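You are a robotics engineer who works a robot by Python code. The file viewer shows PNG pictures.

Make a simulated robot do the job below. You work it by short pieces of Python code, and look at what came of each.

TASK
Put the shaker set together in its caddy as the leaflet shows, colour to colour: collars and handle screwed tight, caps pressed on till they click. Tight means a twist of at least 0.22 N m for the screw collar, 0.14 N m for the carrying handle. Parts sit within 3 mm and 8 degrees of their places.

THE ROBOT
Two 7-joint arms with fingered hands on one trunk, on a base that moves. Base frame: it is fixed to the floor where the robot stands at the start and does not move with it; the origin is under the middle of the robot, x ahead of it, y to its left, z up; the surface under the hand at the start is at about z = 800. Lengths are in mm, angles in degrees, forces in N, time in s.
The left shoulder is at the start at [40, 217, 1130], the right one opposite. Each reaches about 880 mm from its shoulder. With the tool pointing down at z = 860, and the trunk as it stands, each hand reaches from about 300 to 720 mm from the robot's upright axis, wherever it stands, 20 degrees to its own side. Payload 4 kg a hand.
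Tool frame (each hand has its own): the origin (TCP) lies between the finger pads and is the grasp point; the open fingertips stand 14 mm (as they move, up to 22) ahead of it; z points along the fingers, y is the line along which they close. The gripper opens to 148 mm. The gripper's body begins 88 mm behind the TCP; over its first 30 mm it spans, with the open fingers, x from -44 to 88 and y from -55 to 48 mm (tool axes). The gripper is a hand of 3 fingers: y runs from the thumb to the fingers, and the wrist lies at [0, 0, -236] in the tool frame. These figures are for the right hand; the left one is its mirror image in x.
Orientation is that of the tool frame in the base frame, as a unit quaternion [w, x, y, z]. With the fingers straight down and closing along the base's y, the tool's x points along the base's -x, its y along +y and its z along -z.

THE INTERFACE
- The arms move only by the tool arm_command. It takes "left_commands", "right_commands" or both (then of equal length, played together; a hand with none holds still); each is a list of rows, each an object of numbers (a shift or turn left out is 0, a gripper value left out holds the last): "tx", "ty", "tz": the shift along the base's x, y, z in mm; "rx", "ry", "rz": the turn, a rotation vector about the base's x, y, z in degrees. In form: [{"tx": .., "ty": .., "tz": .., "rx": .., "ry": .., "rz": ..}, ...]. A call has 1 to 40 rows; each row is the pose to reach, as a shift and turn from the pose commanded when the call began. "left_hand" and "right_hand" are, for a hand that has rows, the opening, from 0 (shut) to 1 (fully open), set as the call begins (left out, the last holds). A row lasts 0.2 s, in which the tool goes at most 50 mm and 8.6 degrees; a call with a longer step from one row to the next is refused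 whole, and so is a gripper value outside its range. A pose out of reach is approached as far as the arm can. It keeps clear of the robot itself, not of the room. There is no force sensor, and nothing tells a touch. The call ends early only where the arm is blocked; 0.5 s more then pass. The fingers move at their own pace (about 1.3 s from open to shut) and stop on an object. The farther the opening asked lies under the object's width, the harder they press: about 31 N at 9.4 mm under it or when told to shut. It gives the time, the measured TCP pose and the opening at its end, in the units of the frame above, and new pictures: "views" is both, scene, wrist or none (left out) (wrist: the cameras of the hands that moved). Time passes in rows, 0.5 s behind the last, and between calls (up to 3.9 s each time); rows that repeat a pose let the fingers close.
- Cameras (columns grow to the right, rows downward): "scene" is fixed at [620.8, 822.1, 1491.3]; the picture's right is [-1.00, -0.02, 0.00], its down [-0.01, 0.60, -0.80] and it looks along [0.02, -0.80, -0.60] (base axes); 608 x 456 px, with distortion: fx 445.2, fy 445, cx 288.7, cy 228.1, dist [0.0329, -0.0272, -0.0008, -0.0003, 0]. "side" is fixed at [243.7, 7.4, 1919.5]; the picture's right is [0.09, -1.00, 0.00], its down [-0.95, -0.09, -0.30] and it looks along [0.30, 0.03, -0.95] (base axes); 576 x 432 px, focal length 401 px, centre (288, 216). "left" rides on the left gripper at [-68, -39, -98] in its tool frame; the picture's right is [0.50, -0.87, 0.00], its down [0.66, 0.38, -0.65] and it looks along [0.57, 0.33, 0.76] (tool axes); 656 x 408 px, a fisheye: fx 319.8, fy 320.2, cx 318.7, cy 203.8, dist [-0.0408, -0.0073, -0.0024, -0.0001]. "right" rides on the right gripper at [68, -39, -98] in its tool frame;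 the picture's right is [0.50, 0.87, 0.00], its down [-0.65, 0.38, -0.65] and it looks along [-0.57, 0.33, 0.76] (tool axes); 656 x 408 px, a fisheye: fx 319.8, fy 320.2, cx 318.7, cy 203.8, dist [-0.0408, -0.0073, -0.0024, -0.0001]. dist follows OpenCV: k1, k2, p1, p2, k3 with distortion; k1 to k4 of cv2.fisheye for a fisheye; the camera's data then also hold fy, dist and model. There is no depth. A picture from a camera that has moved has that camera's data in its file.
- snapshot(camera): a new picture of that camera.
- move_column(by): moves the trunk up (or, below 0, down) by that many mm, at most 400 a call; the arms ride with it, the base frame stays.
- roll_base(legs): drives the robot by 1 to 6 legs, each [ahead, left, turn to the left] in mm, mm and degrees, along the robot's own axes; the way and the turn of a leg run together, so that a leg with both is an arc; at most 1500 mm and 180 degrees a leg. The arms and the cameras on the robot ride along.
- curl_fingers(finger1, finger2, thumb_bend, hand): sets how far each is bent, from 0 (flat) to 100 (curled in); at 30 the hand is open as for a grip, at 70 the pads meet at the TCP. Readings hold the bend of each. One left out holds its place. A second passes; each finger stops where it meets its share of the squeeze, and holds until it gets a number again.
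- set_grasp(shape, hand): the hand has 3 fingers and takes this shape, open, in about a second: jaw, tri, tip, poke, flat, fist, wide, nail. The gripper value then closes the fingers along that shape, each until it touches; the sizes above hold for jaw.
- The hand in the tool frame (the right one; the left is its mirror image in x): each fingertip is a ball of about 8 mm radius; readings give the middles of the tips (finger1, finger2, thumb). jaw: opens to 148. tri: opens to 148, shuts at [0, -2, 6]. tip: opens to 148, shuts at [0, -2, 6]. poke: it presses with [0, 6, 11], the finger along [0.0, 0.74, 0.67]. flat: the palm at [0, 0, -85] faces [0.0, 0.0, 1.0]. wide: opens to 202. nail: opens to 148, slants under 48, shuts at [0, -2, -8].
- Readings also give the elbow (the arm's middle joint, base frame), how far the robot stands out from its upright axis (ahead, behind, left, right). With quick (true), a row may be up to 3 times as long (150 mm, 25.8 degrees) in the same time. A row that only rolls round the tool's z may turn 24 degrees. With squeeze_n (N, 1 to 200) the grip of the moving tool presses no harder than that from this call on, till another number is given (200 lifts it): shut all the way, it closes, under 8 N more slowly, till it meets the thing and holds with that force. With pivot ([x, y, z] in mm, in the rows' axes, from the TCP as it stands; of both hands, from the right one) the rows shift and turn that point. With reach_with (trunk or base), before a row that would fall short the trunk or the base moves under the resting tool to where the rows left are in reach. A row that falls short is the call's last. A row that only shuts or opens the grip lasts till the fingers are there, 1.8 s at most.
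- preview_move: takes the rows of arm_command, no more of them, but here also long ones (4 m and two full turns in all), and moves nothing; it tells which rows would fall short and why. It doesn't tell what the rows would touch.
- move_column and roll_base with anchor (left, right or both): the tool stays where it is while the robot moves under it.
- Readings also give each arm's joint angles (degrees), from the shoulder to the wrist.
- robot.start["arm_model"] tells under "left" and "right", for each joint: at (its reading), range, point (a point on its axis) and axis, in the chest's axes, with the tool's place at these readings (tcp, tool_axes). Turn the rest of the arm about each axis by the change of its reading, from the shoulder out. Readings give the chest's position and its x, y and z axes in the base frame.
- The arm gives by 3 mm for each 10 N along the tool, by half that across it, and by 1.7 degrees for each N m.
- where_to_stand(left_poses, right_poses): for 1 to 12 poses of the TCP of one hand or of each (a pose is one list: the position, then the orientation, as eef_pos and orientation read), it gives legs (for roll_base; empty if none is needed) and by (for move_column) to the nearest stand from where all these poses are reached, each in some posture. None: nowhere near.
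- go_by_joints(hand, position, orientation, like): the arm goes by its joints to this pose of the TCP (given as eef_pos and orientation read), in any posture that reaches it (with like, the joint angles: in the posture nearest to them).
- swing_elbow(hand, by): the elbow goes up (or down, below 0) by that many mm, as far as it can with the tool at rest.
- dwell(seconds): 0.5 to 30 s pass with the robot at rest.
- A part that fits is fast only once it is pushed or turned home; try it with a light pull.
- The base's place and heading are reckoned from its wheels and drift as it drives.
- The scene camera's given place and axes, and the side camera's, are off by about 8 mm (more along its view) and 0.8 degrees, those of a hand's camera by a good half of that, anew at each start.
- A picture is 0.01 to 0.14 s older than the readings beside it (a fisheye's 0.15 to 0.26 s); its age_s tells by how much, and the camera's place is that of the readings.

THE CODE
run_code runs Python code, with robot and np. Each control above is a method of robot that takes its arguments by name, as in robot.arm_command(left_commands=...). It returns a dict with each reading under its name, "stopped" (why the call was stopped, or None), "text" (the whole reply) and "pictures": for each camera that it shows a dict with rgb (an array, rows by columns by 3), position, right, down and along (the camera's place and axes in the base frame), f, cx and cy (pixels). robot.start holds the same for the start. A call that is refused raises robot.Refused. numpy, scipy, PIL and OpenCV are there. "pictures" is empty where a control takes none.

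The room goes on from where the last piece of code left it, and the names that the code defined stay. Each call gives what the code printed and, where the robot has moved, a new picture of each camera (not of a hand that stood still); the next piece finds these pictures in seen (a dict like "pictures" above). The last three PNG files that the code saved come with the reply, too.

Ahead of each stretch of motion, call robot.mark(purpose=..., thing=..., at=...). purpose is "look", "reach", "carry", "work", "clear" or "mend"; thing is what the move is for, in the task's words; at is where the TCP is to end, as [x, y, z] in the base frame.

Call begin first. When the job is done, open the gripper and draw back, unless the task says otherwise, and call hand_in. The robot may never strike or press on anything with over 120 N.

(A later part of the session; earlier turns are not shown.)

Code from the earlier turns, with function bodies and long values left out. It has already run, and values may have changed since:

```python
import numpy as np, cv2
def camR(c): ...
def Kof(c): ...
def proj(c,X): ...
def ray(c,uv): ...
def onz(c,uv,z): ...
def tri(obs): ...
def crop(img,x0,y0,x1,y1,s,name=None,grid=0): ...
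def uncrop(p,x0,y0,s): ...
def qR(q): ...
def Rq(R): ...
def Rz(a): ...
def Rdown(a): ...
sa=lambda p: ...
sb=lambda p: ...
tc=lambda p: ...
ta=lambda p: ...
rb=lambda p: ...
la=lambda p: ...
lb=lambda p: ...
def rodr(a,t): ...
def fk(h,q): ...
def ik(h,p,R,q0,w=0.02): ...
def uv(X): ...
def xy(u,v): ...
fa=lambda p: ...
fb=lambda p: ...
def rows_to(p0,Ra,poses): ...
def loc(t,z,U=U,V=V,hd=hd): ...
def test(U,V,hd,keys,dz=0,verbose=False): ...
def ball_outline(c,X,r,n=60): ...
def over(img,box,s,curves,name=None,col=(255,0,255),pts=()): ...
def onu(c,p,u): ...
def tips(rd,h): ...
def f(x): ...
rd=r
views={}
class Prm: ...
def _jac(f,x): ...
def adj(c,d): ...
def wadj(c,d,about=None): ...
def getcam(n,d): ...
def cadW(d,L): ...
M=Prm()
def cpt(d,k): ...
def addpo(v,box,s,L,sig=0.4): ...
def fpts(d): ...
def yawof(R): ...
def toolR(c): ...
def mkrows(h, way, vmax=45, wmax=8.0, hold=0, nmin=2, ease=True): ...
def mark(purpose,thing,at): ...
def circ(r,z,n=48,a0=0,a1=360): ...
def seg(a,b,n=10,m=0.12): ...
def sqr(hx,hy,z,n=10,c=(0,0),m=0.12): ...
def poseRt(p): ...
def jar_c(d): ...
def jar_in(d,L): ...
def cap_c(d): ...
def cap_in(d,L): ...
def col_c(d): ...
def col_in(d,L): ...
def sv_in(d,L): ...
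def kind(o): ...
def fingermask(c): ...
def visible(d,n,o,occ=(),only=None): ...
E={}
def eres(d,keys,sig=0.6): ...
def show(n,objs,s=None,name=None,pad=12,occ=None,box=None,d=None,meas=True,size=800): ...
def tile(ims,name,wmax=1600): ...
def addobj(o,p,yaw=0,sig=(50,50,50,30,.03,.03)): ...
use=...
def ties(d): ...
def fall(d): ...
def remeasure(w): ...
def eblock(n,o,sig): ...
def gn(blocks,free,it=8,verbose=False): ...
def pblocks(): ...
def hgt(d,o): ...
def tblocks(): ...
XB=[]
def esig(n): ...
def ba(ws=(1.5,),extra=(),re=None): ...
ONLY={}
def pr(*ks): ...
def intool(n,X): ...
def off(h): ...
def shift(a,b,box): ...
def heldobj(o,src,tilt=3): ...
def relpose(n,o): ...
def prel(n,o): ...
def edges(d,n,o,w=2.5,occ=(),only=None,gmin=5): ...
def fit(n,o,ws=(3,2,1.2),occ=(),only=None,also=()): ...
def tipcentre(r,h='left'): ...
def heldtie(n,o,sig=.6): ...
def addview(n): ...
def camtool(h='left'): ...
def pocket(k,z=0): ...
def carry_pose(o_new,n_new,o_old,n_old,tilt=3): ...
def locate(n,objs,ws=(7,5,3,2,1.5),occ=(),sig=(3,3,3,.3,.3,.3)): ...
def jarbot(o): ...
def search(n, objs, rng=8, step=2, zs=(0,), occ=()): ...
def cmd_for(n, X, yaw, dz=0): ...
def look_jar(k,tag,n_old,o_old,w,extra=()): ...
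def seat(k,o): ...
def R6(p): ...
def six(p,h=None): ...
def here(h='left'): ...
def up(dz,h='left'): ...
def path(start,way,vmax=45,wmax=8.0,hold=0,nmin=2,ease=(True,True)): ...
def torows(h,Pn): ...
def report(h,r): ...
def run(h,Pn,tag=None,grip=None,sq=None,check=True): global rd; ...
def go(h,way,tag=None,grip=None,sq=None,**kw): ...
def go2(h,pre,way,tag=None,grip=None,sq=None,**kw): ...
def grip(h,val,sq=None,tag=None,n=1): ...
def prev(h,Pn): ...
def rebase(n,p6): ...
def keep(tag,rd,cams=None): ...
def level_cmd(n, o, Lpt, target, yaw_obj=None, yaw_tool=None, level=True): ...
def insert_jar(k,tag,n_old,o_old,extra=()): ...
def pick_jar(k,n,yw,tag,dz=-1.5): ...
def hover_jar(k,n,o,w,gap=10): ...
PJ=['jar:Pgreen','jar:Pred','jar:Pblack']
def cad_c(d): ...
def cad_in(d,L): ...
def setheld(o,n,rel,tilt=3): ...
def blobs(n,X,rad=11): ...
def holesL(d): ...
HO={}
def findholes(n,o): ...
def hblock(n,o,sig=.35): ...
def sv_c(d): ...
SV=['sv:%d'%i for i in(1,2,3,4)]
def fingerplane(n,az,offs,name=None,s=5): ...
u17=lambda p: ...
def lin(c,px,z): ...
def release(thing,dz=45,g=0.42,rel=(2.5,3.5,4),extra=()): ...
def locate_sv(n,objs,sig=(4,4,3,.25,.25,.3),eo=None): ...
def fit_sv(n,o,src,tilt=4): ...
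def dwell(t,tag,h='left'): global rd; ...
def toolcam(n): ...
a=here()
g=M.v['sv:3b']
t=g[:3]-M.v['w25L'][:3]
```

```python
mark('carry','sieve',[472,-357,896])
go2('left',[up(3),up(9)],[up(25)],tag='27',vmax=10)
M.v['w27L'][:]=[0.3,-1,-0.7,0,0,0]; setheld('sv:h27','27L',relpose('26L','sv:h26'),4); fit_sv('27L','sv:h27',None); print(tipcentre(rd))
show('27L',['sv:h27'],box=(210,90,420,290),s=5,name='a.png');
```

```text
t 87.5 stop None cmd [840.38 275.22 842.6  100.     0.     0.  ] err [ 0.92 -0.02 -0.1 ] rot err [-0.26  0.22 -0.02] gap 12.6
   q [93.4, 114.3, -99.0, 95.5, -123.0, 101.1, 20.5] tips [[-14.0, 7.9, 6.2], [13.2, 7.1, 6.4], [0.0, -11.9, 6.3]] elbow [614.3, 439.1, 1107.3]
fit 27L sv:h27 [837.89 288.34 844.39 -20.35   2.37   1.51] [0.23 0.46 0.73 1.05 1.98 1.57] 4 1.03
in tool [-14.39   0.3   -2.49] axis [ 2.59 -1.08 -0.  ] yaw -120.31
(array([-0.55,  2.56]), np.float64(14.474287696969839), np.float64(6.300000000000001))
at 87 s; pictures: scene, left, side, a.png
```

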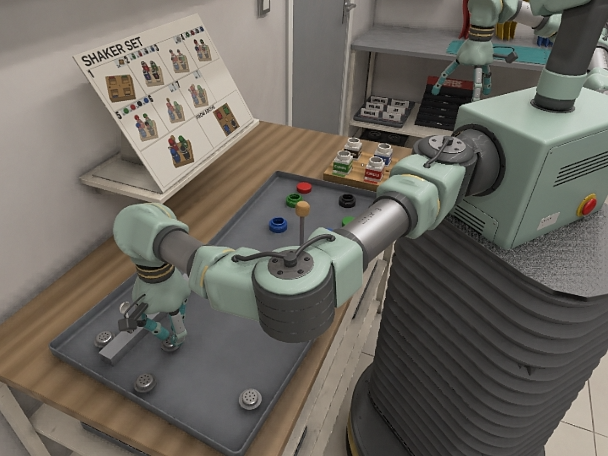

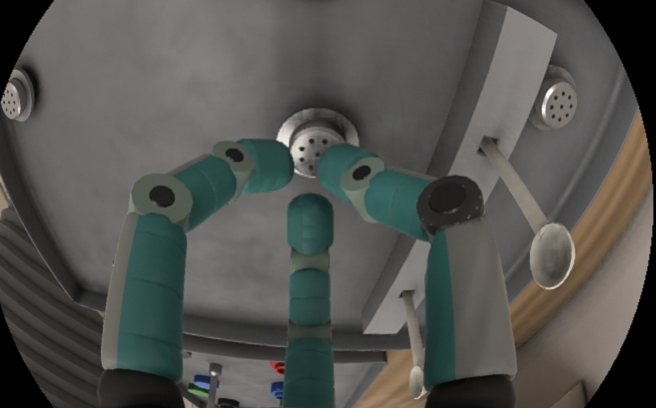

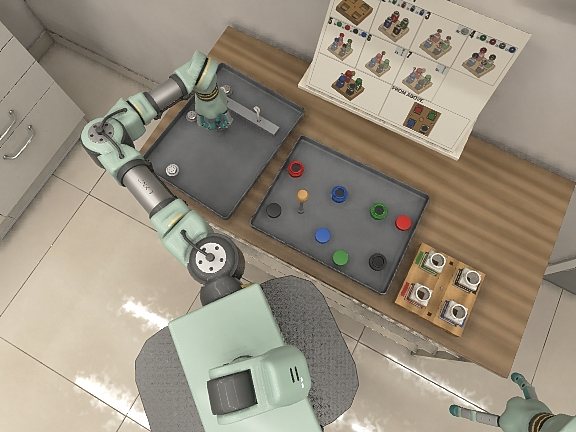

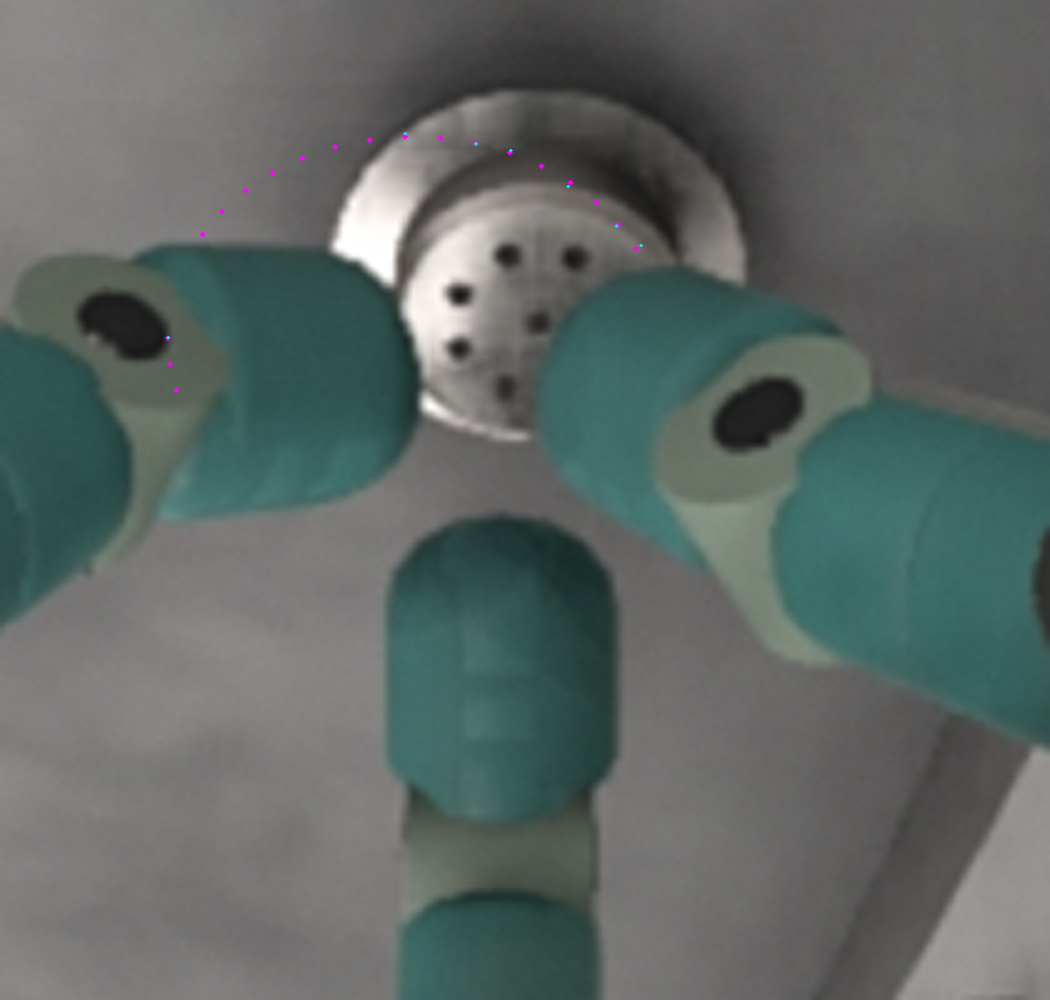

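```python
ims=[]
for n in('1L','17L','22L','19L','26L','27L'):
    c=toolcam(n); T_=np.array(views[n]['rd']['left_fingertips']); row=[]
    for X in T_:
        m=proj(c,X)[0].astype(int); row.append(over(np.clip(c['rgb']*1.4,0,255).astype(np.uint8),(m[0]-40,m[1]-40,m[0]+40,m[1]+40),4,[ball_outline(c,X,8)]))
    ims.append(np.vstack(row))
tile(ims,'a.png',2000)
br=lambda a:np.clip(a*1.8,0,255).astype(np.uint8)
tile([crop(br(views['22L']['rgb']),480,0,620,170,6),crop(br(views['22L']['rgb']),340,290,440,380,8)],'b.png',2000)
tile([crop(br(views['22L']['rgb']),0,70,50,160,8),crop(br(views['27L']['rgb']),0,55,60,135,8),crop(br(views['21L']['rgb']),10,45,80,125,8)],'c.png',2000)
```

```text
at 87 s; pictures: a.png, b.png, c.png
```

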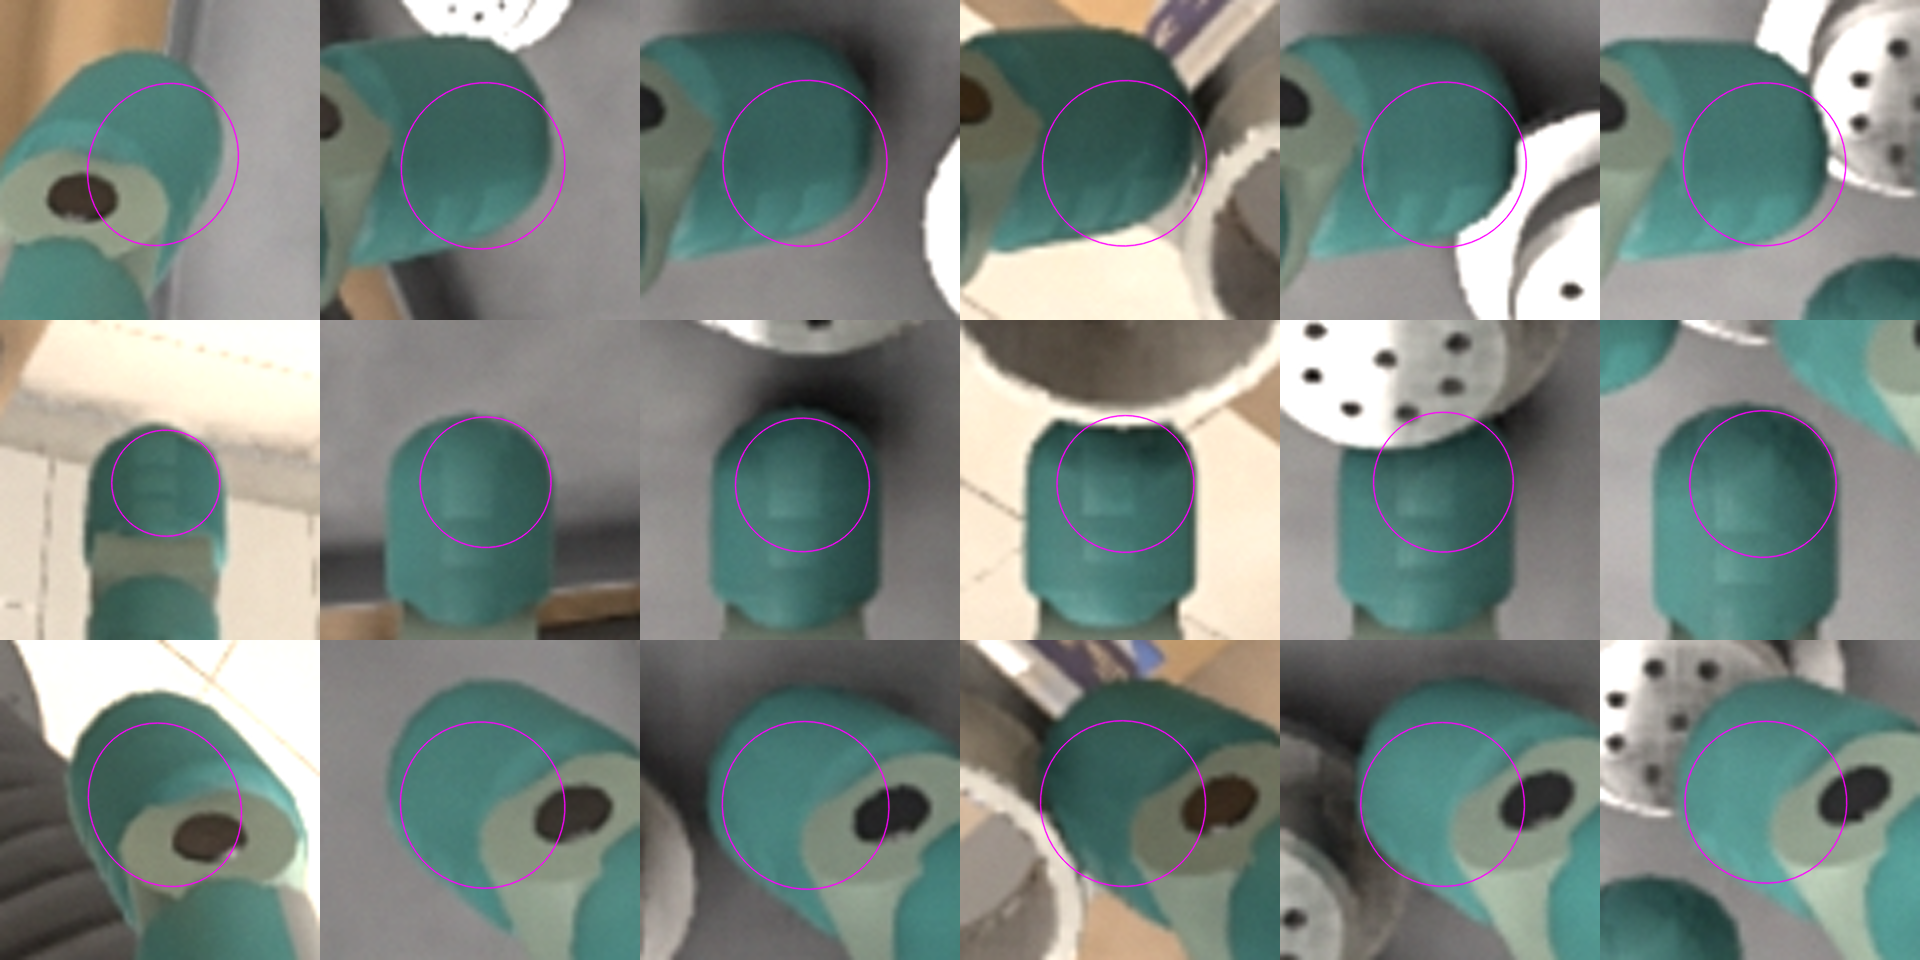

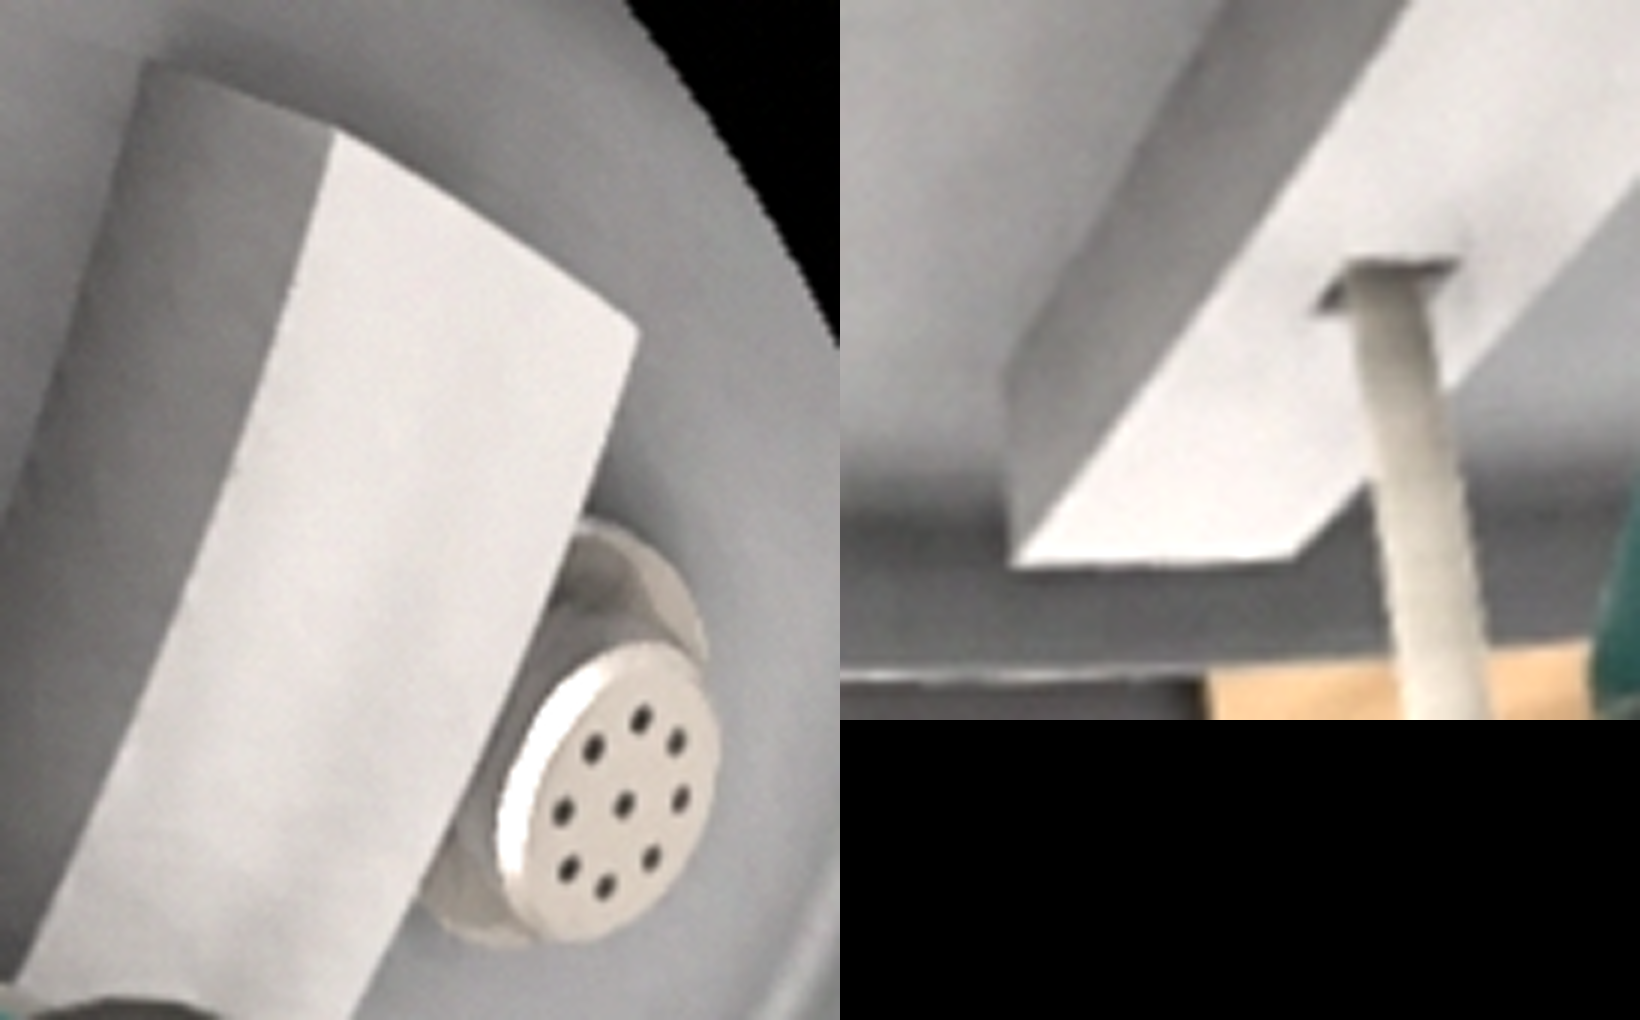

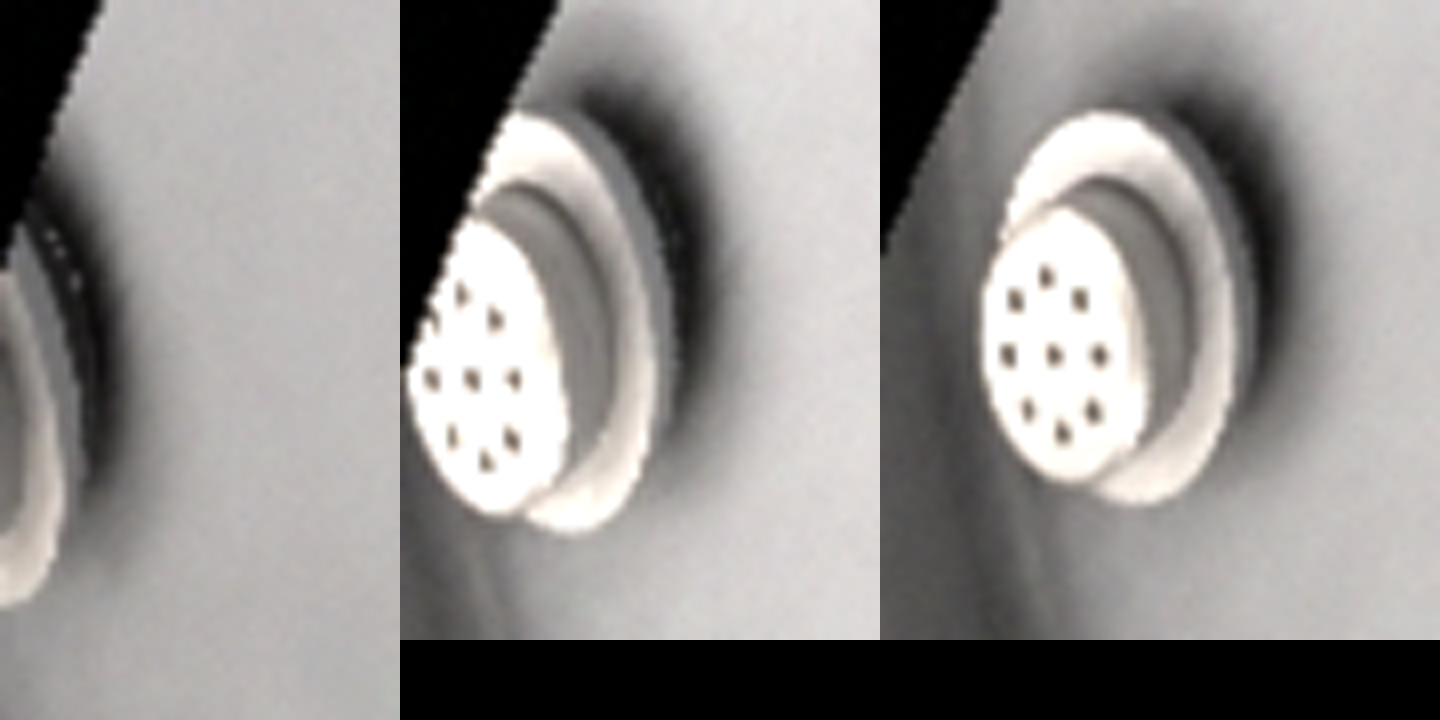

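```python
c=getcam('22L',M.v); c17=getcam('17L',M.v); c21=getcam('21L',M.v)
Xt,e=tri([(c,uncrop((333,127),480,0,6)),(c17,u17((233,103)))]); Xb,e2=tri([(c,uncrop((147,63),480,0,6)),(c17,u17((140,72)))]); print(Xt,e,Xb,e2)
def below(c,X,p):
    d=ray(c,p)[0]; t=((X[:2]-c['position'][:2])@d[:2])/(d[:2]@d[:2]); return c['position']+t*d
print(below(c,Xt,uncrop((147,63),480,0,6)))
Y=onz(c,uncrop((170,568),340,290,8),Xt[2]); print(Y,below(c,Y,uncrop((167,370),340,290,8)))
M.v['w27L'][:]=0; M.prior['w27L']=(np.zeros(6),np.array([1.5,1.5,1.5,.15,.15,.15])); findholes('27L','sv:4'); gn([hblock('27L','sv:4')],['w27L']); pr('w27L')
ims=[]
for n,box in(('21L',(10,45,80,125)),('3L',(35,100,100,170))):
    cc=getcam(n,M.v); t=M.v['sv:1'][:3]
    ims.append(over(br(views[n]['rgb']),box,10,[proj(cc,circ(r,z,90)[0]+t) for r,z in((19,-8.15),(19,-10.15),(15,-15.5),(12.5,-8.15))]))
tile(ims,'a.png')
```

```text
[939.69 324.65 821.31] [0.22649896468750258, 0.2254859043590217] [939.45 324.23 800.09] [0.24165356809533625, 0.240684390504208]
[939.6  324.41 799.78]
[820.26  97.83 821.31] [821.41  97.59 797.52]
w27L [ 0.03 -0.47 -0.04 -0.01  0.01 -0.  ] [0.71 0.62 0.87 0.15 0.15 0.14]
at 87 s; pictures: a.png
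```

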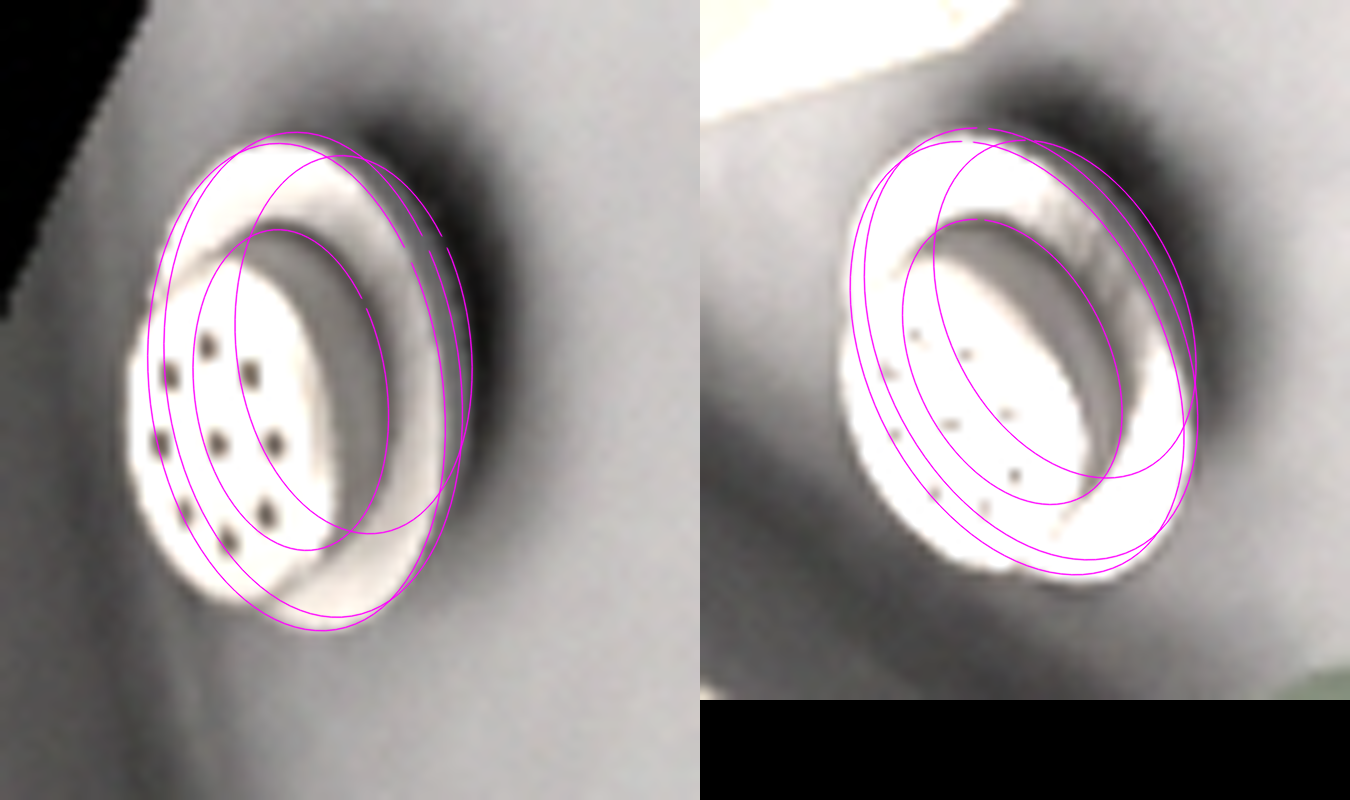

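```python
c=getcam('27L',M.v); X=onz(c,uncrop((539,322),210,90,5),M.v['sv:4'][2]); print(X)
M.add('sv:3c',[*X,-4,0,0],[50,50,.3,30,.03,.03]); fit('27L','sv:3c',(3,2,1.2)); prel('27L','sv:3c')
g=M.v['sv:3c']; t=np.array([X[0],X[1],817.7])-M.v['w27L'][:3]*[1,1,0]; print(t)
mark('mend','sieve',t)
a=here()
go2('left',[a,(t[0],t[1],a[2],100),(t[0],t[1],a[2]-6,100)],[(t[0],t[1],t[2]+3,100),(*t,100)],grip=0.33,tag='28',vmax=10,hold=1)
M.v['w28L'][:]=[0,-.5,.6,0,0,0]; M.prior['w28L']=(M.v['w28L'].copy(),np.array([1,1,2,.15,.15,.15])); findholes('28L','sv:3c'); findholes('28L','sv:4'); M.prior['sv:3c'][0][2]=M.v['sv:4'][2]; M.prior['sv:3c'][1][2]=.05
for w in(3,1.5):
    gn([hblock('28L','sv:3c'),hblock('28L','sv:4')],['w28L','sv:3c'],10)
    E['28L','sv:3c']=edges(M.v,'28L','sv:3c',w); gn([hblock('28L','sv:3c'),hblock('28L','sv:4'),eblock('28L','sv:3c',.8)],['w28L','sv:3c'],10)
pr('w28L'); prel('28L','sv:3c')
show('28L',['sv:3c'],box=(210,90,420,290),s=4,name='a.png');
```

```text
[843.45 277.97 818.76]
fit 27L sv:3c [843.28 277.79 818.76 -11.04  -0.     0.  ] sd [0.2  0.28 0.3  2.95 0.03 0.03] n 27 mad 0.28
in tool [-2.5  -3.36 23.8 ] axis [ 0.    0.02 -0.  ] yaw -111.04
[843.42 278.44 817.7 ]
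t 89.8 stop None cmd [843.42 278.44 817.7  100.     0.     0.  ] err [0.38 1.46 1.3 ] rot err [-0.26  0.22 -0.02] gap 48.9
   q [99.4, 114.1, -107.2, 93.3, -123.9, 97.7, 20.7] tips [[-28.3, 16.5, 5.8], [27.5, 16.0, 6.4], [0.0, -31.5, 5.6]] elbow [616.0, 438.2, 1103.4]
w28L [ 0.69  0.16  1.3  -0.01 -0.    0.05] [0.37 0.42 0.27 0.14 0.12 0.14]
in tool [0.66 0.75 0.23] axis [ 0.  0. -0.] yaw -99.9
at 90 s; pictures: scene, left, side, a.png
```

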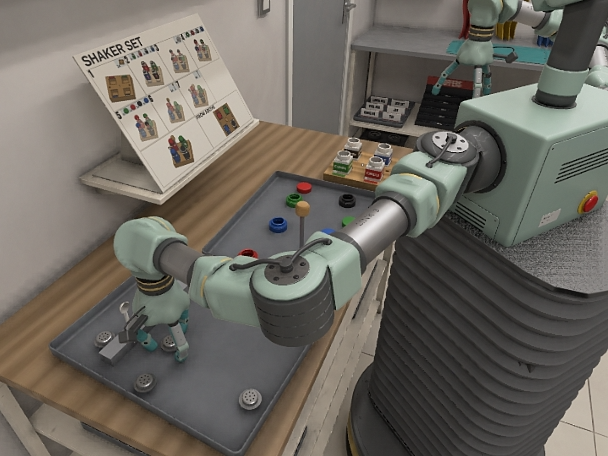

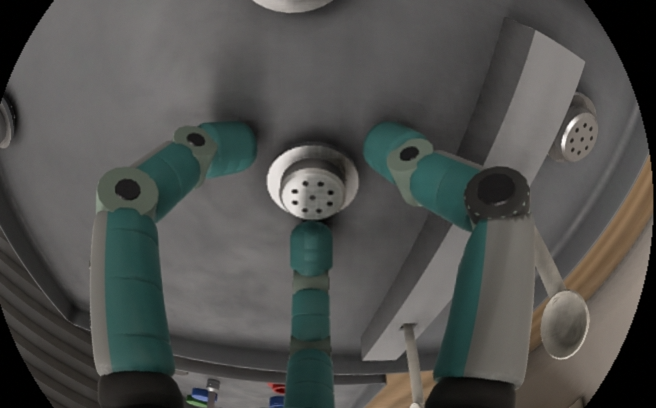

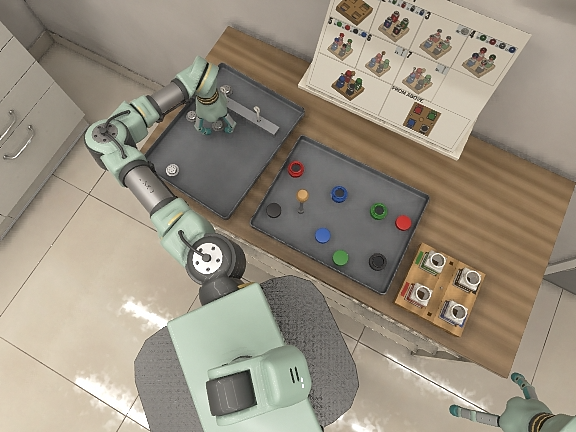

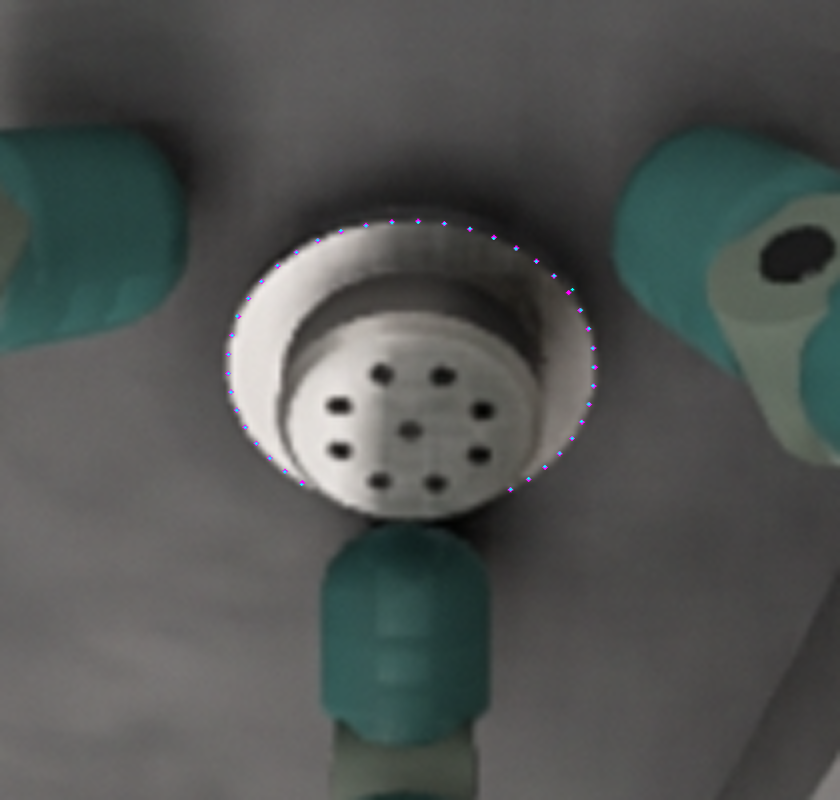

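```python
run('left',[up(-0.6)]*6,'29',grip=0,sq=3)
M.v['w29L']=M.v['w28L'].copy(); fit_sv('29L','sv:h29','sv:3c'); print(tipcentre(rd))
show('29L',['sv:h29'],box=(210,90,420,290),s=5,name='a.png');
```

```text
t 91.3 stop None cmd [843.42 278.44 817.1  100.     0.     0.  ] err [-0.12  0.66  1.2 ] rot err [-0.16 -0.01 -0.02] gap 35.3
   q [99.3, 114.1, -107.3, 93.6, -124.0, 97.5, 21.0] tips [[-22.0, 13.4, 6.3], [22.3, 13.5, 5.9], [0.2, -23.7, 6.0]] elbow [614.7, 437.8, 1099.4]
fit 29L sv:h29 [842.09 279.71 819.68  -1.08   0.21  -0.03] [0.14 0.31 0.41 0.46 0.6  0.43] 9 0.08
in tool [-1.44  1.81 -1.29] axis [ 0.2   0.07 -0.  ] yaw -101.13
(array([0.18, 1.48]), np.float64(25.17831065012067), np.float64(6.066666666666666))
at 91 s; pictures: scene, left, side, a.png
```

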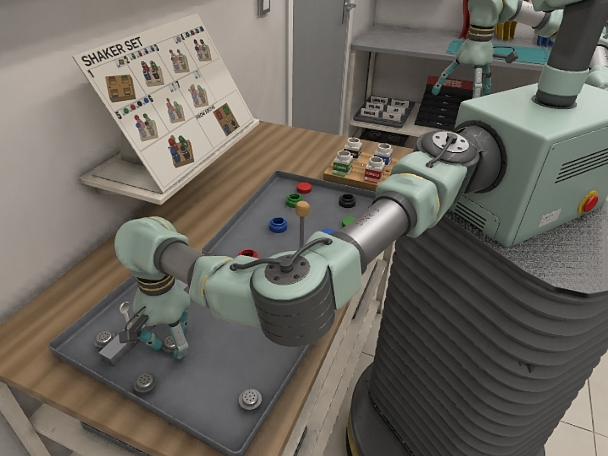

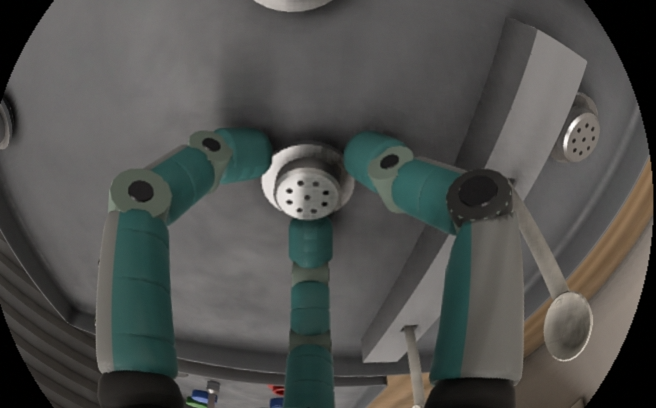

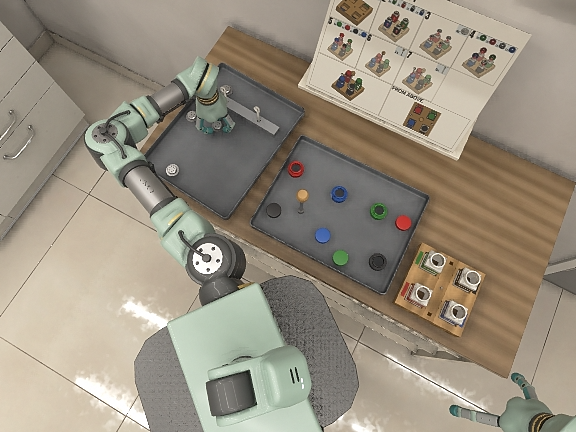

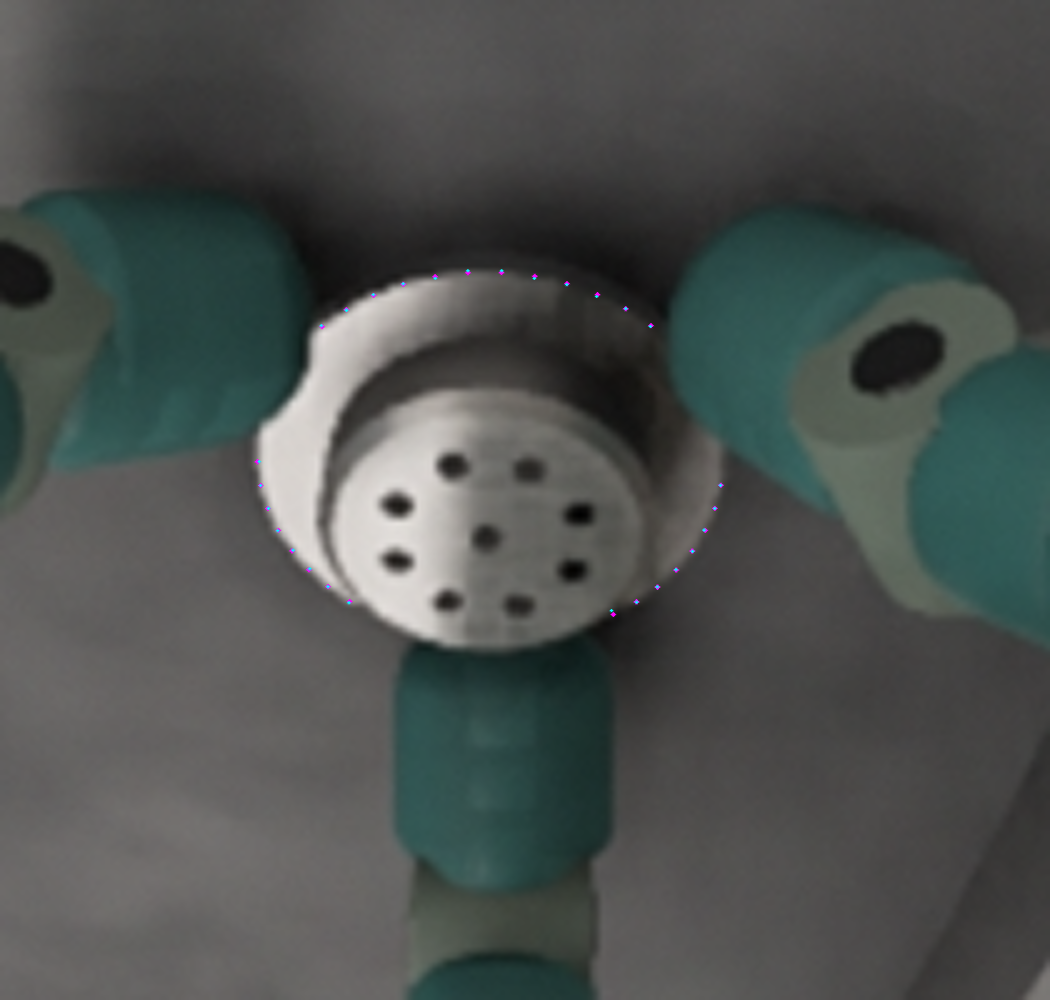

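```python
mark('carry','sieve',[472,-357,896])
run('left',[up(3),up(7),up(10)],'30')
M.v['w30L'][:]=[0.5,0,-0.7,0,0,0]; setheld('sv:h30','30L',relpose('29L','sv:h29'),4)
try: fit_sv('30L','sv:h30',None)
except Exception as e: print(e)
print(tipcentre(rd))
show('30L',['sv:h30'],box=(210,90,420,290),s=5,name='a.png');
```

```text
t 92.4 stop None cmd [843.42 278.44 827.1  100.     0.     0.  ] err [0.98 1.66 0.4 ] rot err [-0.16 -0.01 -0.02] gap 35.3
   q [98.2, 114.2, -105.2, 93.8, -124.1, 98.9, 20.4] tips [[-22.0, 13.4, 6.3], [22.3, 13.5, 5.9], [0.1, -23.7, 5.3]] elbow [616.6, 440.1, 1101.3]
fit 30L sv:h30 [841.63 279.36 827.3   -0.52   0.3   -1.02] [0.15 0.34 0.45 0.45 0.66 0.44] 9 0.1
in tool [-1.3   2.11 -0.9 ] axis [ 0.11  1.06 -0.  ] yaw -100.52
(array([0.18, 1.48]), np.float64(25.178345238248877), np.float64(5.833333333333333))
at 92 s; pictures: scene, left, side, a.png
```

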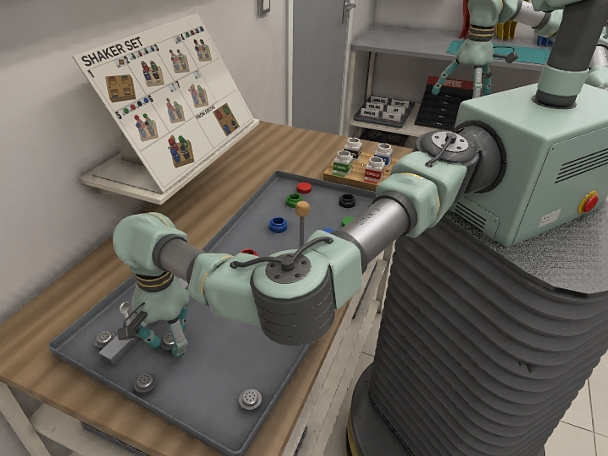

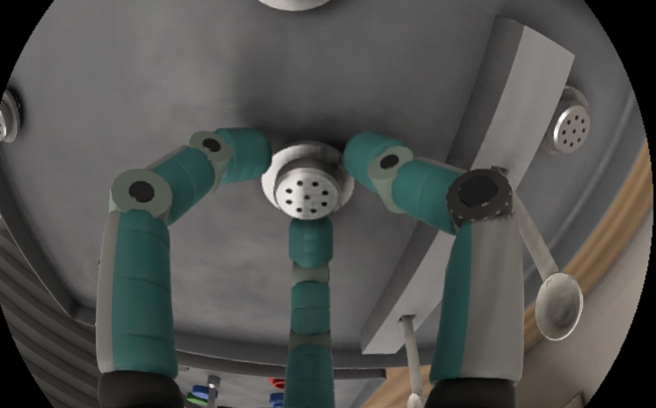

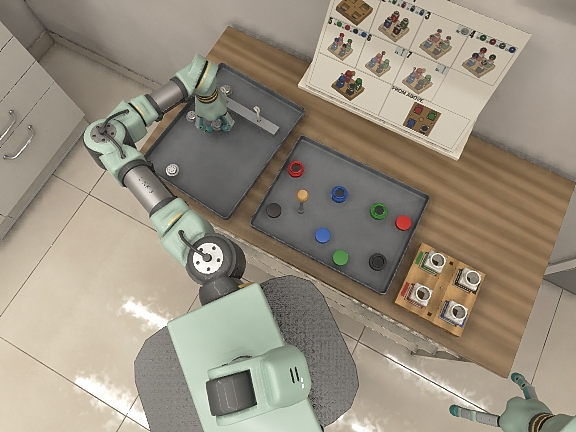

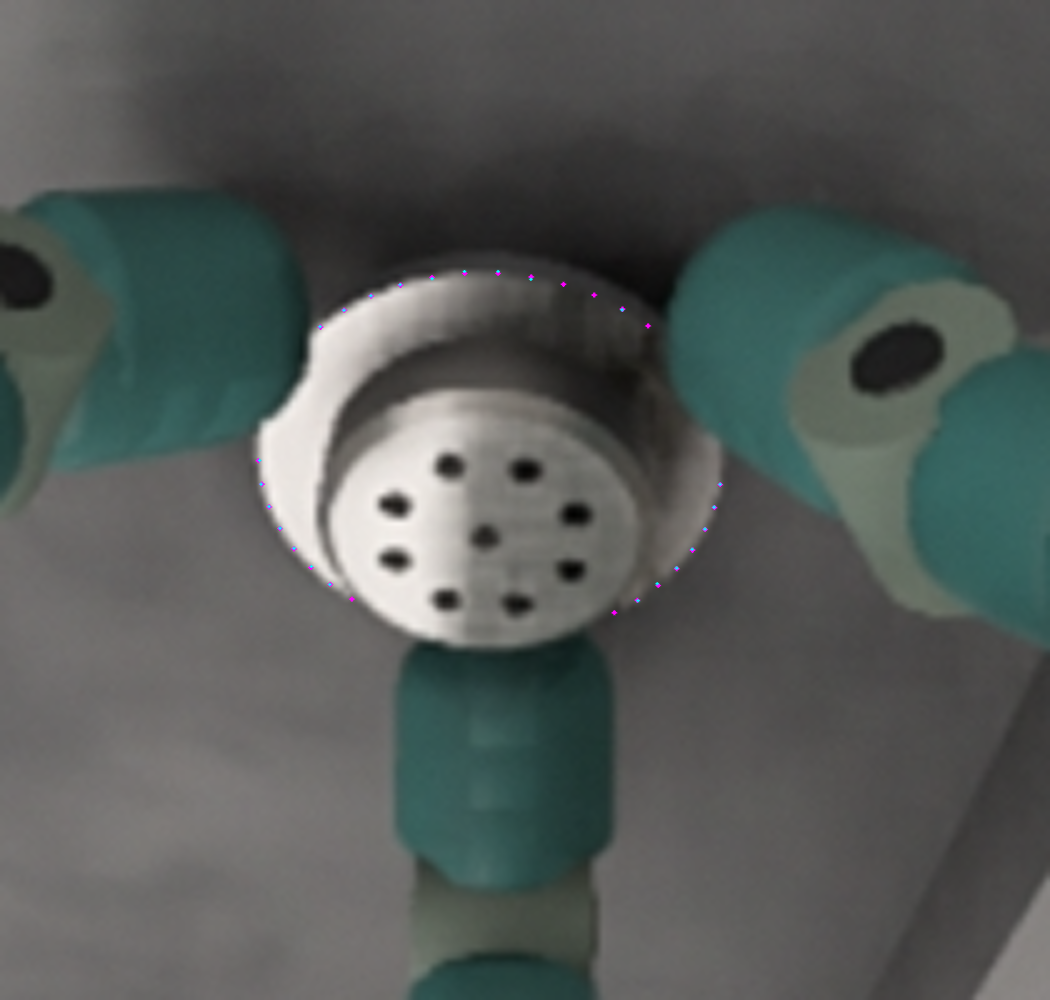

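```python
print(shift(views['29L']['rgb'],views['30L']['rgb'],(282,175,334,218)))
dwell(2.0,'31')
print(shift(views['30L']['rgb'],views['31L']['rgb'],(282,175,334,218)),shift(views['30L']['rgb'],views['31L']['rgb'],(200,130,260,180)),shift(views['30L']['rgb'],views['31L']['rgb'],(355,135,420,190)))
M.v['w31L']=M.v['w30L'].copy(); fit_sv('31L','sv:h31','sv:h30')
```

```text
(array([-0.29, -0.12], dtype=float32), 0.978881590683534)
t 94.4 stop None cmd [843.42 278.44 827.1  100.     0.     0.  ] err [0.98 1.26 0.6 ] rot err [-0.25  0.06 -0.02] gap 35.3
   q [98.2, 114.2, -105.1, 93.9, -124.1, 99.0, 20.4] tips [[-22.0, 13.4, 6.3], [22.3, 13.5, 5.9], [0.1, -23.7, 5.3]] elbow [616.6, 440.1, 1101.3]
(array([ 0.01, -0.01], dtype=float32), 0.9996320819071586) (array([-0.03, -0.03], dtype=float32), 0.9992613314160033) (array([-0.02, -0.  ], dtype=float32), 0.9994381684742415)
fit 31L sv:h31 [841.65 279.4  827.34  -0.63   0.41  -1.06] [0.16 0.35 0.47 0.48 0.68 0.44] 9 0.1
in tool [-1.34  2.08 -0.94] axis [ 0.22  1.12 -0.  ] yaw -100.64
at 94 s; pictures: scene, side
```

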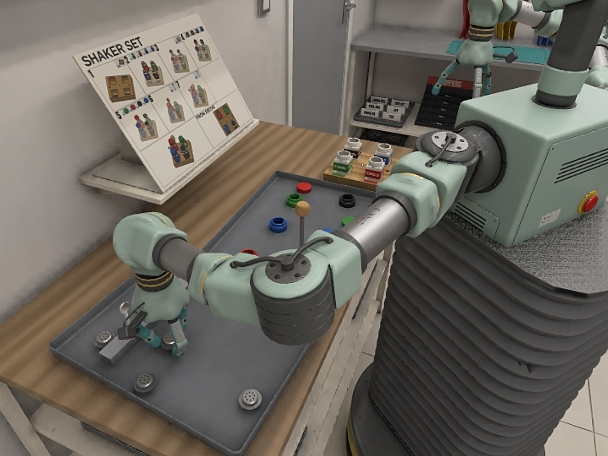

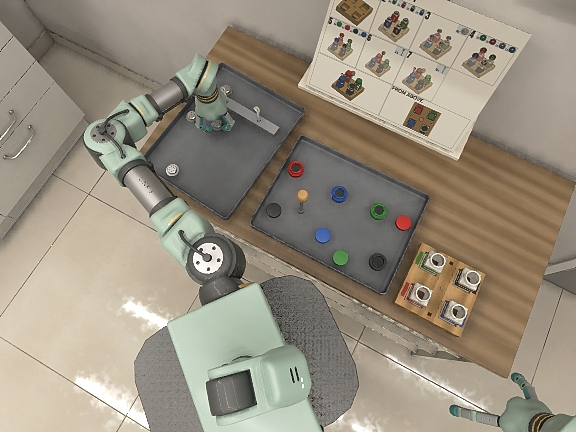

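```python
def neck(k): return M.v['jar:P'+k][:3].copy()
for o in PJ: pr(o)
def hover_for(n,o,target,yaw,w=(0,0.5,0.3)):
    R,t=relpose(n,o); return np.r_[np.array(target)-Rdown(yaw)@t-np.array(w),yaw]
hv=hover_for('31L','sv:h31',neck('green')+[0,0,26],52); print(hv)
a=here()
way=[(a[0],a[1],900,100),(*xy(660,490),945,94),(*xy(672,230),965,78),(*xy(635,-40),950,60),(hv[0]+3,hv[1]+8,925,52.5),tuple(hv)]
go('left',way,tag='32',vmax=40)
def look_sv(k,tag,rel,w=(0,.5,.3)):
    n=tag+'L'; o='sv:h'+tag; M.v['w'+n][:3]=w; setheld(o,n,rel,4); fit_sv(n,o,None); rel=relpose(n,o)
    J_='jar:P'+k; others=[j for j in PJ if j!=J_]
    for j in PJ: ONLY[n,j]=['in','out','sh','l1','l2']
    search(n,PJ+['cad:'],3,1,occ=PJ+[o]); setheld(o,n,rel,4)
    locate(n,PJ+['cad:'],ws=(3,2,1.5),occ=[o],sig=(2,2,2,.2,.2,.2)); setheld(o,n,rel,4)
    pr(J_); gn([eblock(n,J_,.8)],[J_]) ; pr(J_)
    R,t=poseRt(M.v[o]); print('to go',neck(k)-(t+R@[0,0,-17.5]),'tilt',M.v[o][4:])
    show(n,PJ+['cad:',o],box=(150,20,500,300),s=4,name='a.png'); return rel
for j in PJ: M.prior[j]=(M.v[j].copy(),np.array([.5,.5,.15,1,.1,.1]))
M.v['jar:Pblue'][:3]=pocket('blue',0); M.v['jar:Pblue'][2]=M.v['jar:Pgreen'][2]; M.prior['jar:Pblue'][0][:]=M.v['jar:Pblue']
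rel=look_sv('green','32',relpose('31L','sv:h31'))
```

```text
jar:Pgreen [ 471.99 -356.89  885.72  -23.44   -0.06   -0.02] None
jar:Pred [ 383.75 -318.78  886.02  -22.97    0.04    0.03] None
jar:Pblack [ 434.71 -443.97  886.53  -23.      0.      0.  ] None
jar:Pblue [ 345.94 -405.91  886.28  -23.1     0.      0.  ] None
[ 472.8  -359.72  910.48   52.  ]
t 100.3 stop None cmd [ 472.8  -359.72  910.48   52.      0.      0.  ] err [0.   1.82 1.22] rot err [-0.36 -0.05 -0.15] gap 34.5
   q [87.0, 15.7, -79.7, 82.7, -136.7, 122.1, 46.5] tips [[-22.0, 13.4, 6.3], [22.5, 12.4, 5.1], [0.7, -24.2, 6.2]] elbow [611.3, -112.5, 1109.1]
fit 32L sv:h32 [ 472.41 -357.15  911.52   -4.28    0.77   -0.77] [0.31 0.12 0.41 0.48 0.44 0.63] 9 0.1
in tool [-1.4   1.58 -0.74] axis [ 1.08  0.14 -0.  ] yaw -56.28
w32L [-0.82 -0.34  0.62 -0.39 -0.09 -0.04] [0.11 0.12 0.13 0.08 0.08 0.06]
jar:Pgreen [ 471.99 -356.89  885.72  -23.44   -0.06   -0.02] None
jar:Pgreen [ 471.84 -356.93  885.71  -23.57   -0.07   -0.  ] [0.11 0.1  0.15 0.35 0.1  0.1 ]
to go [-0.02  0.93 -8.61] tilt [ 0.38 -0.87]
at 100 s; pictures: scene, left, side, a.png
```

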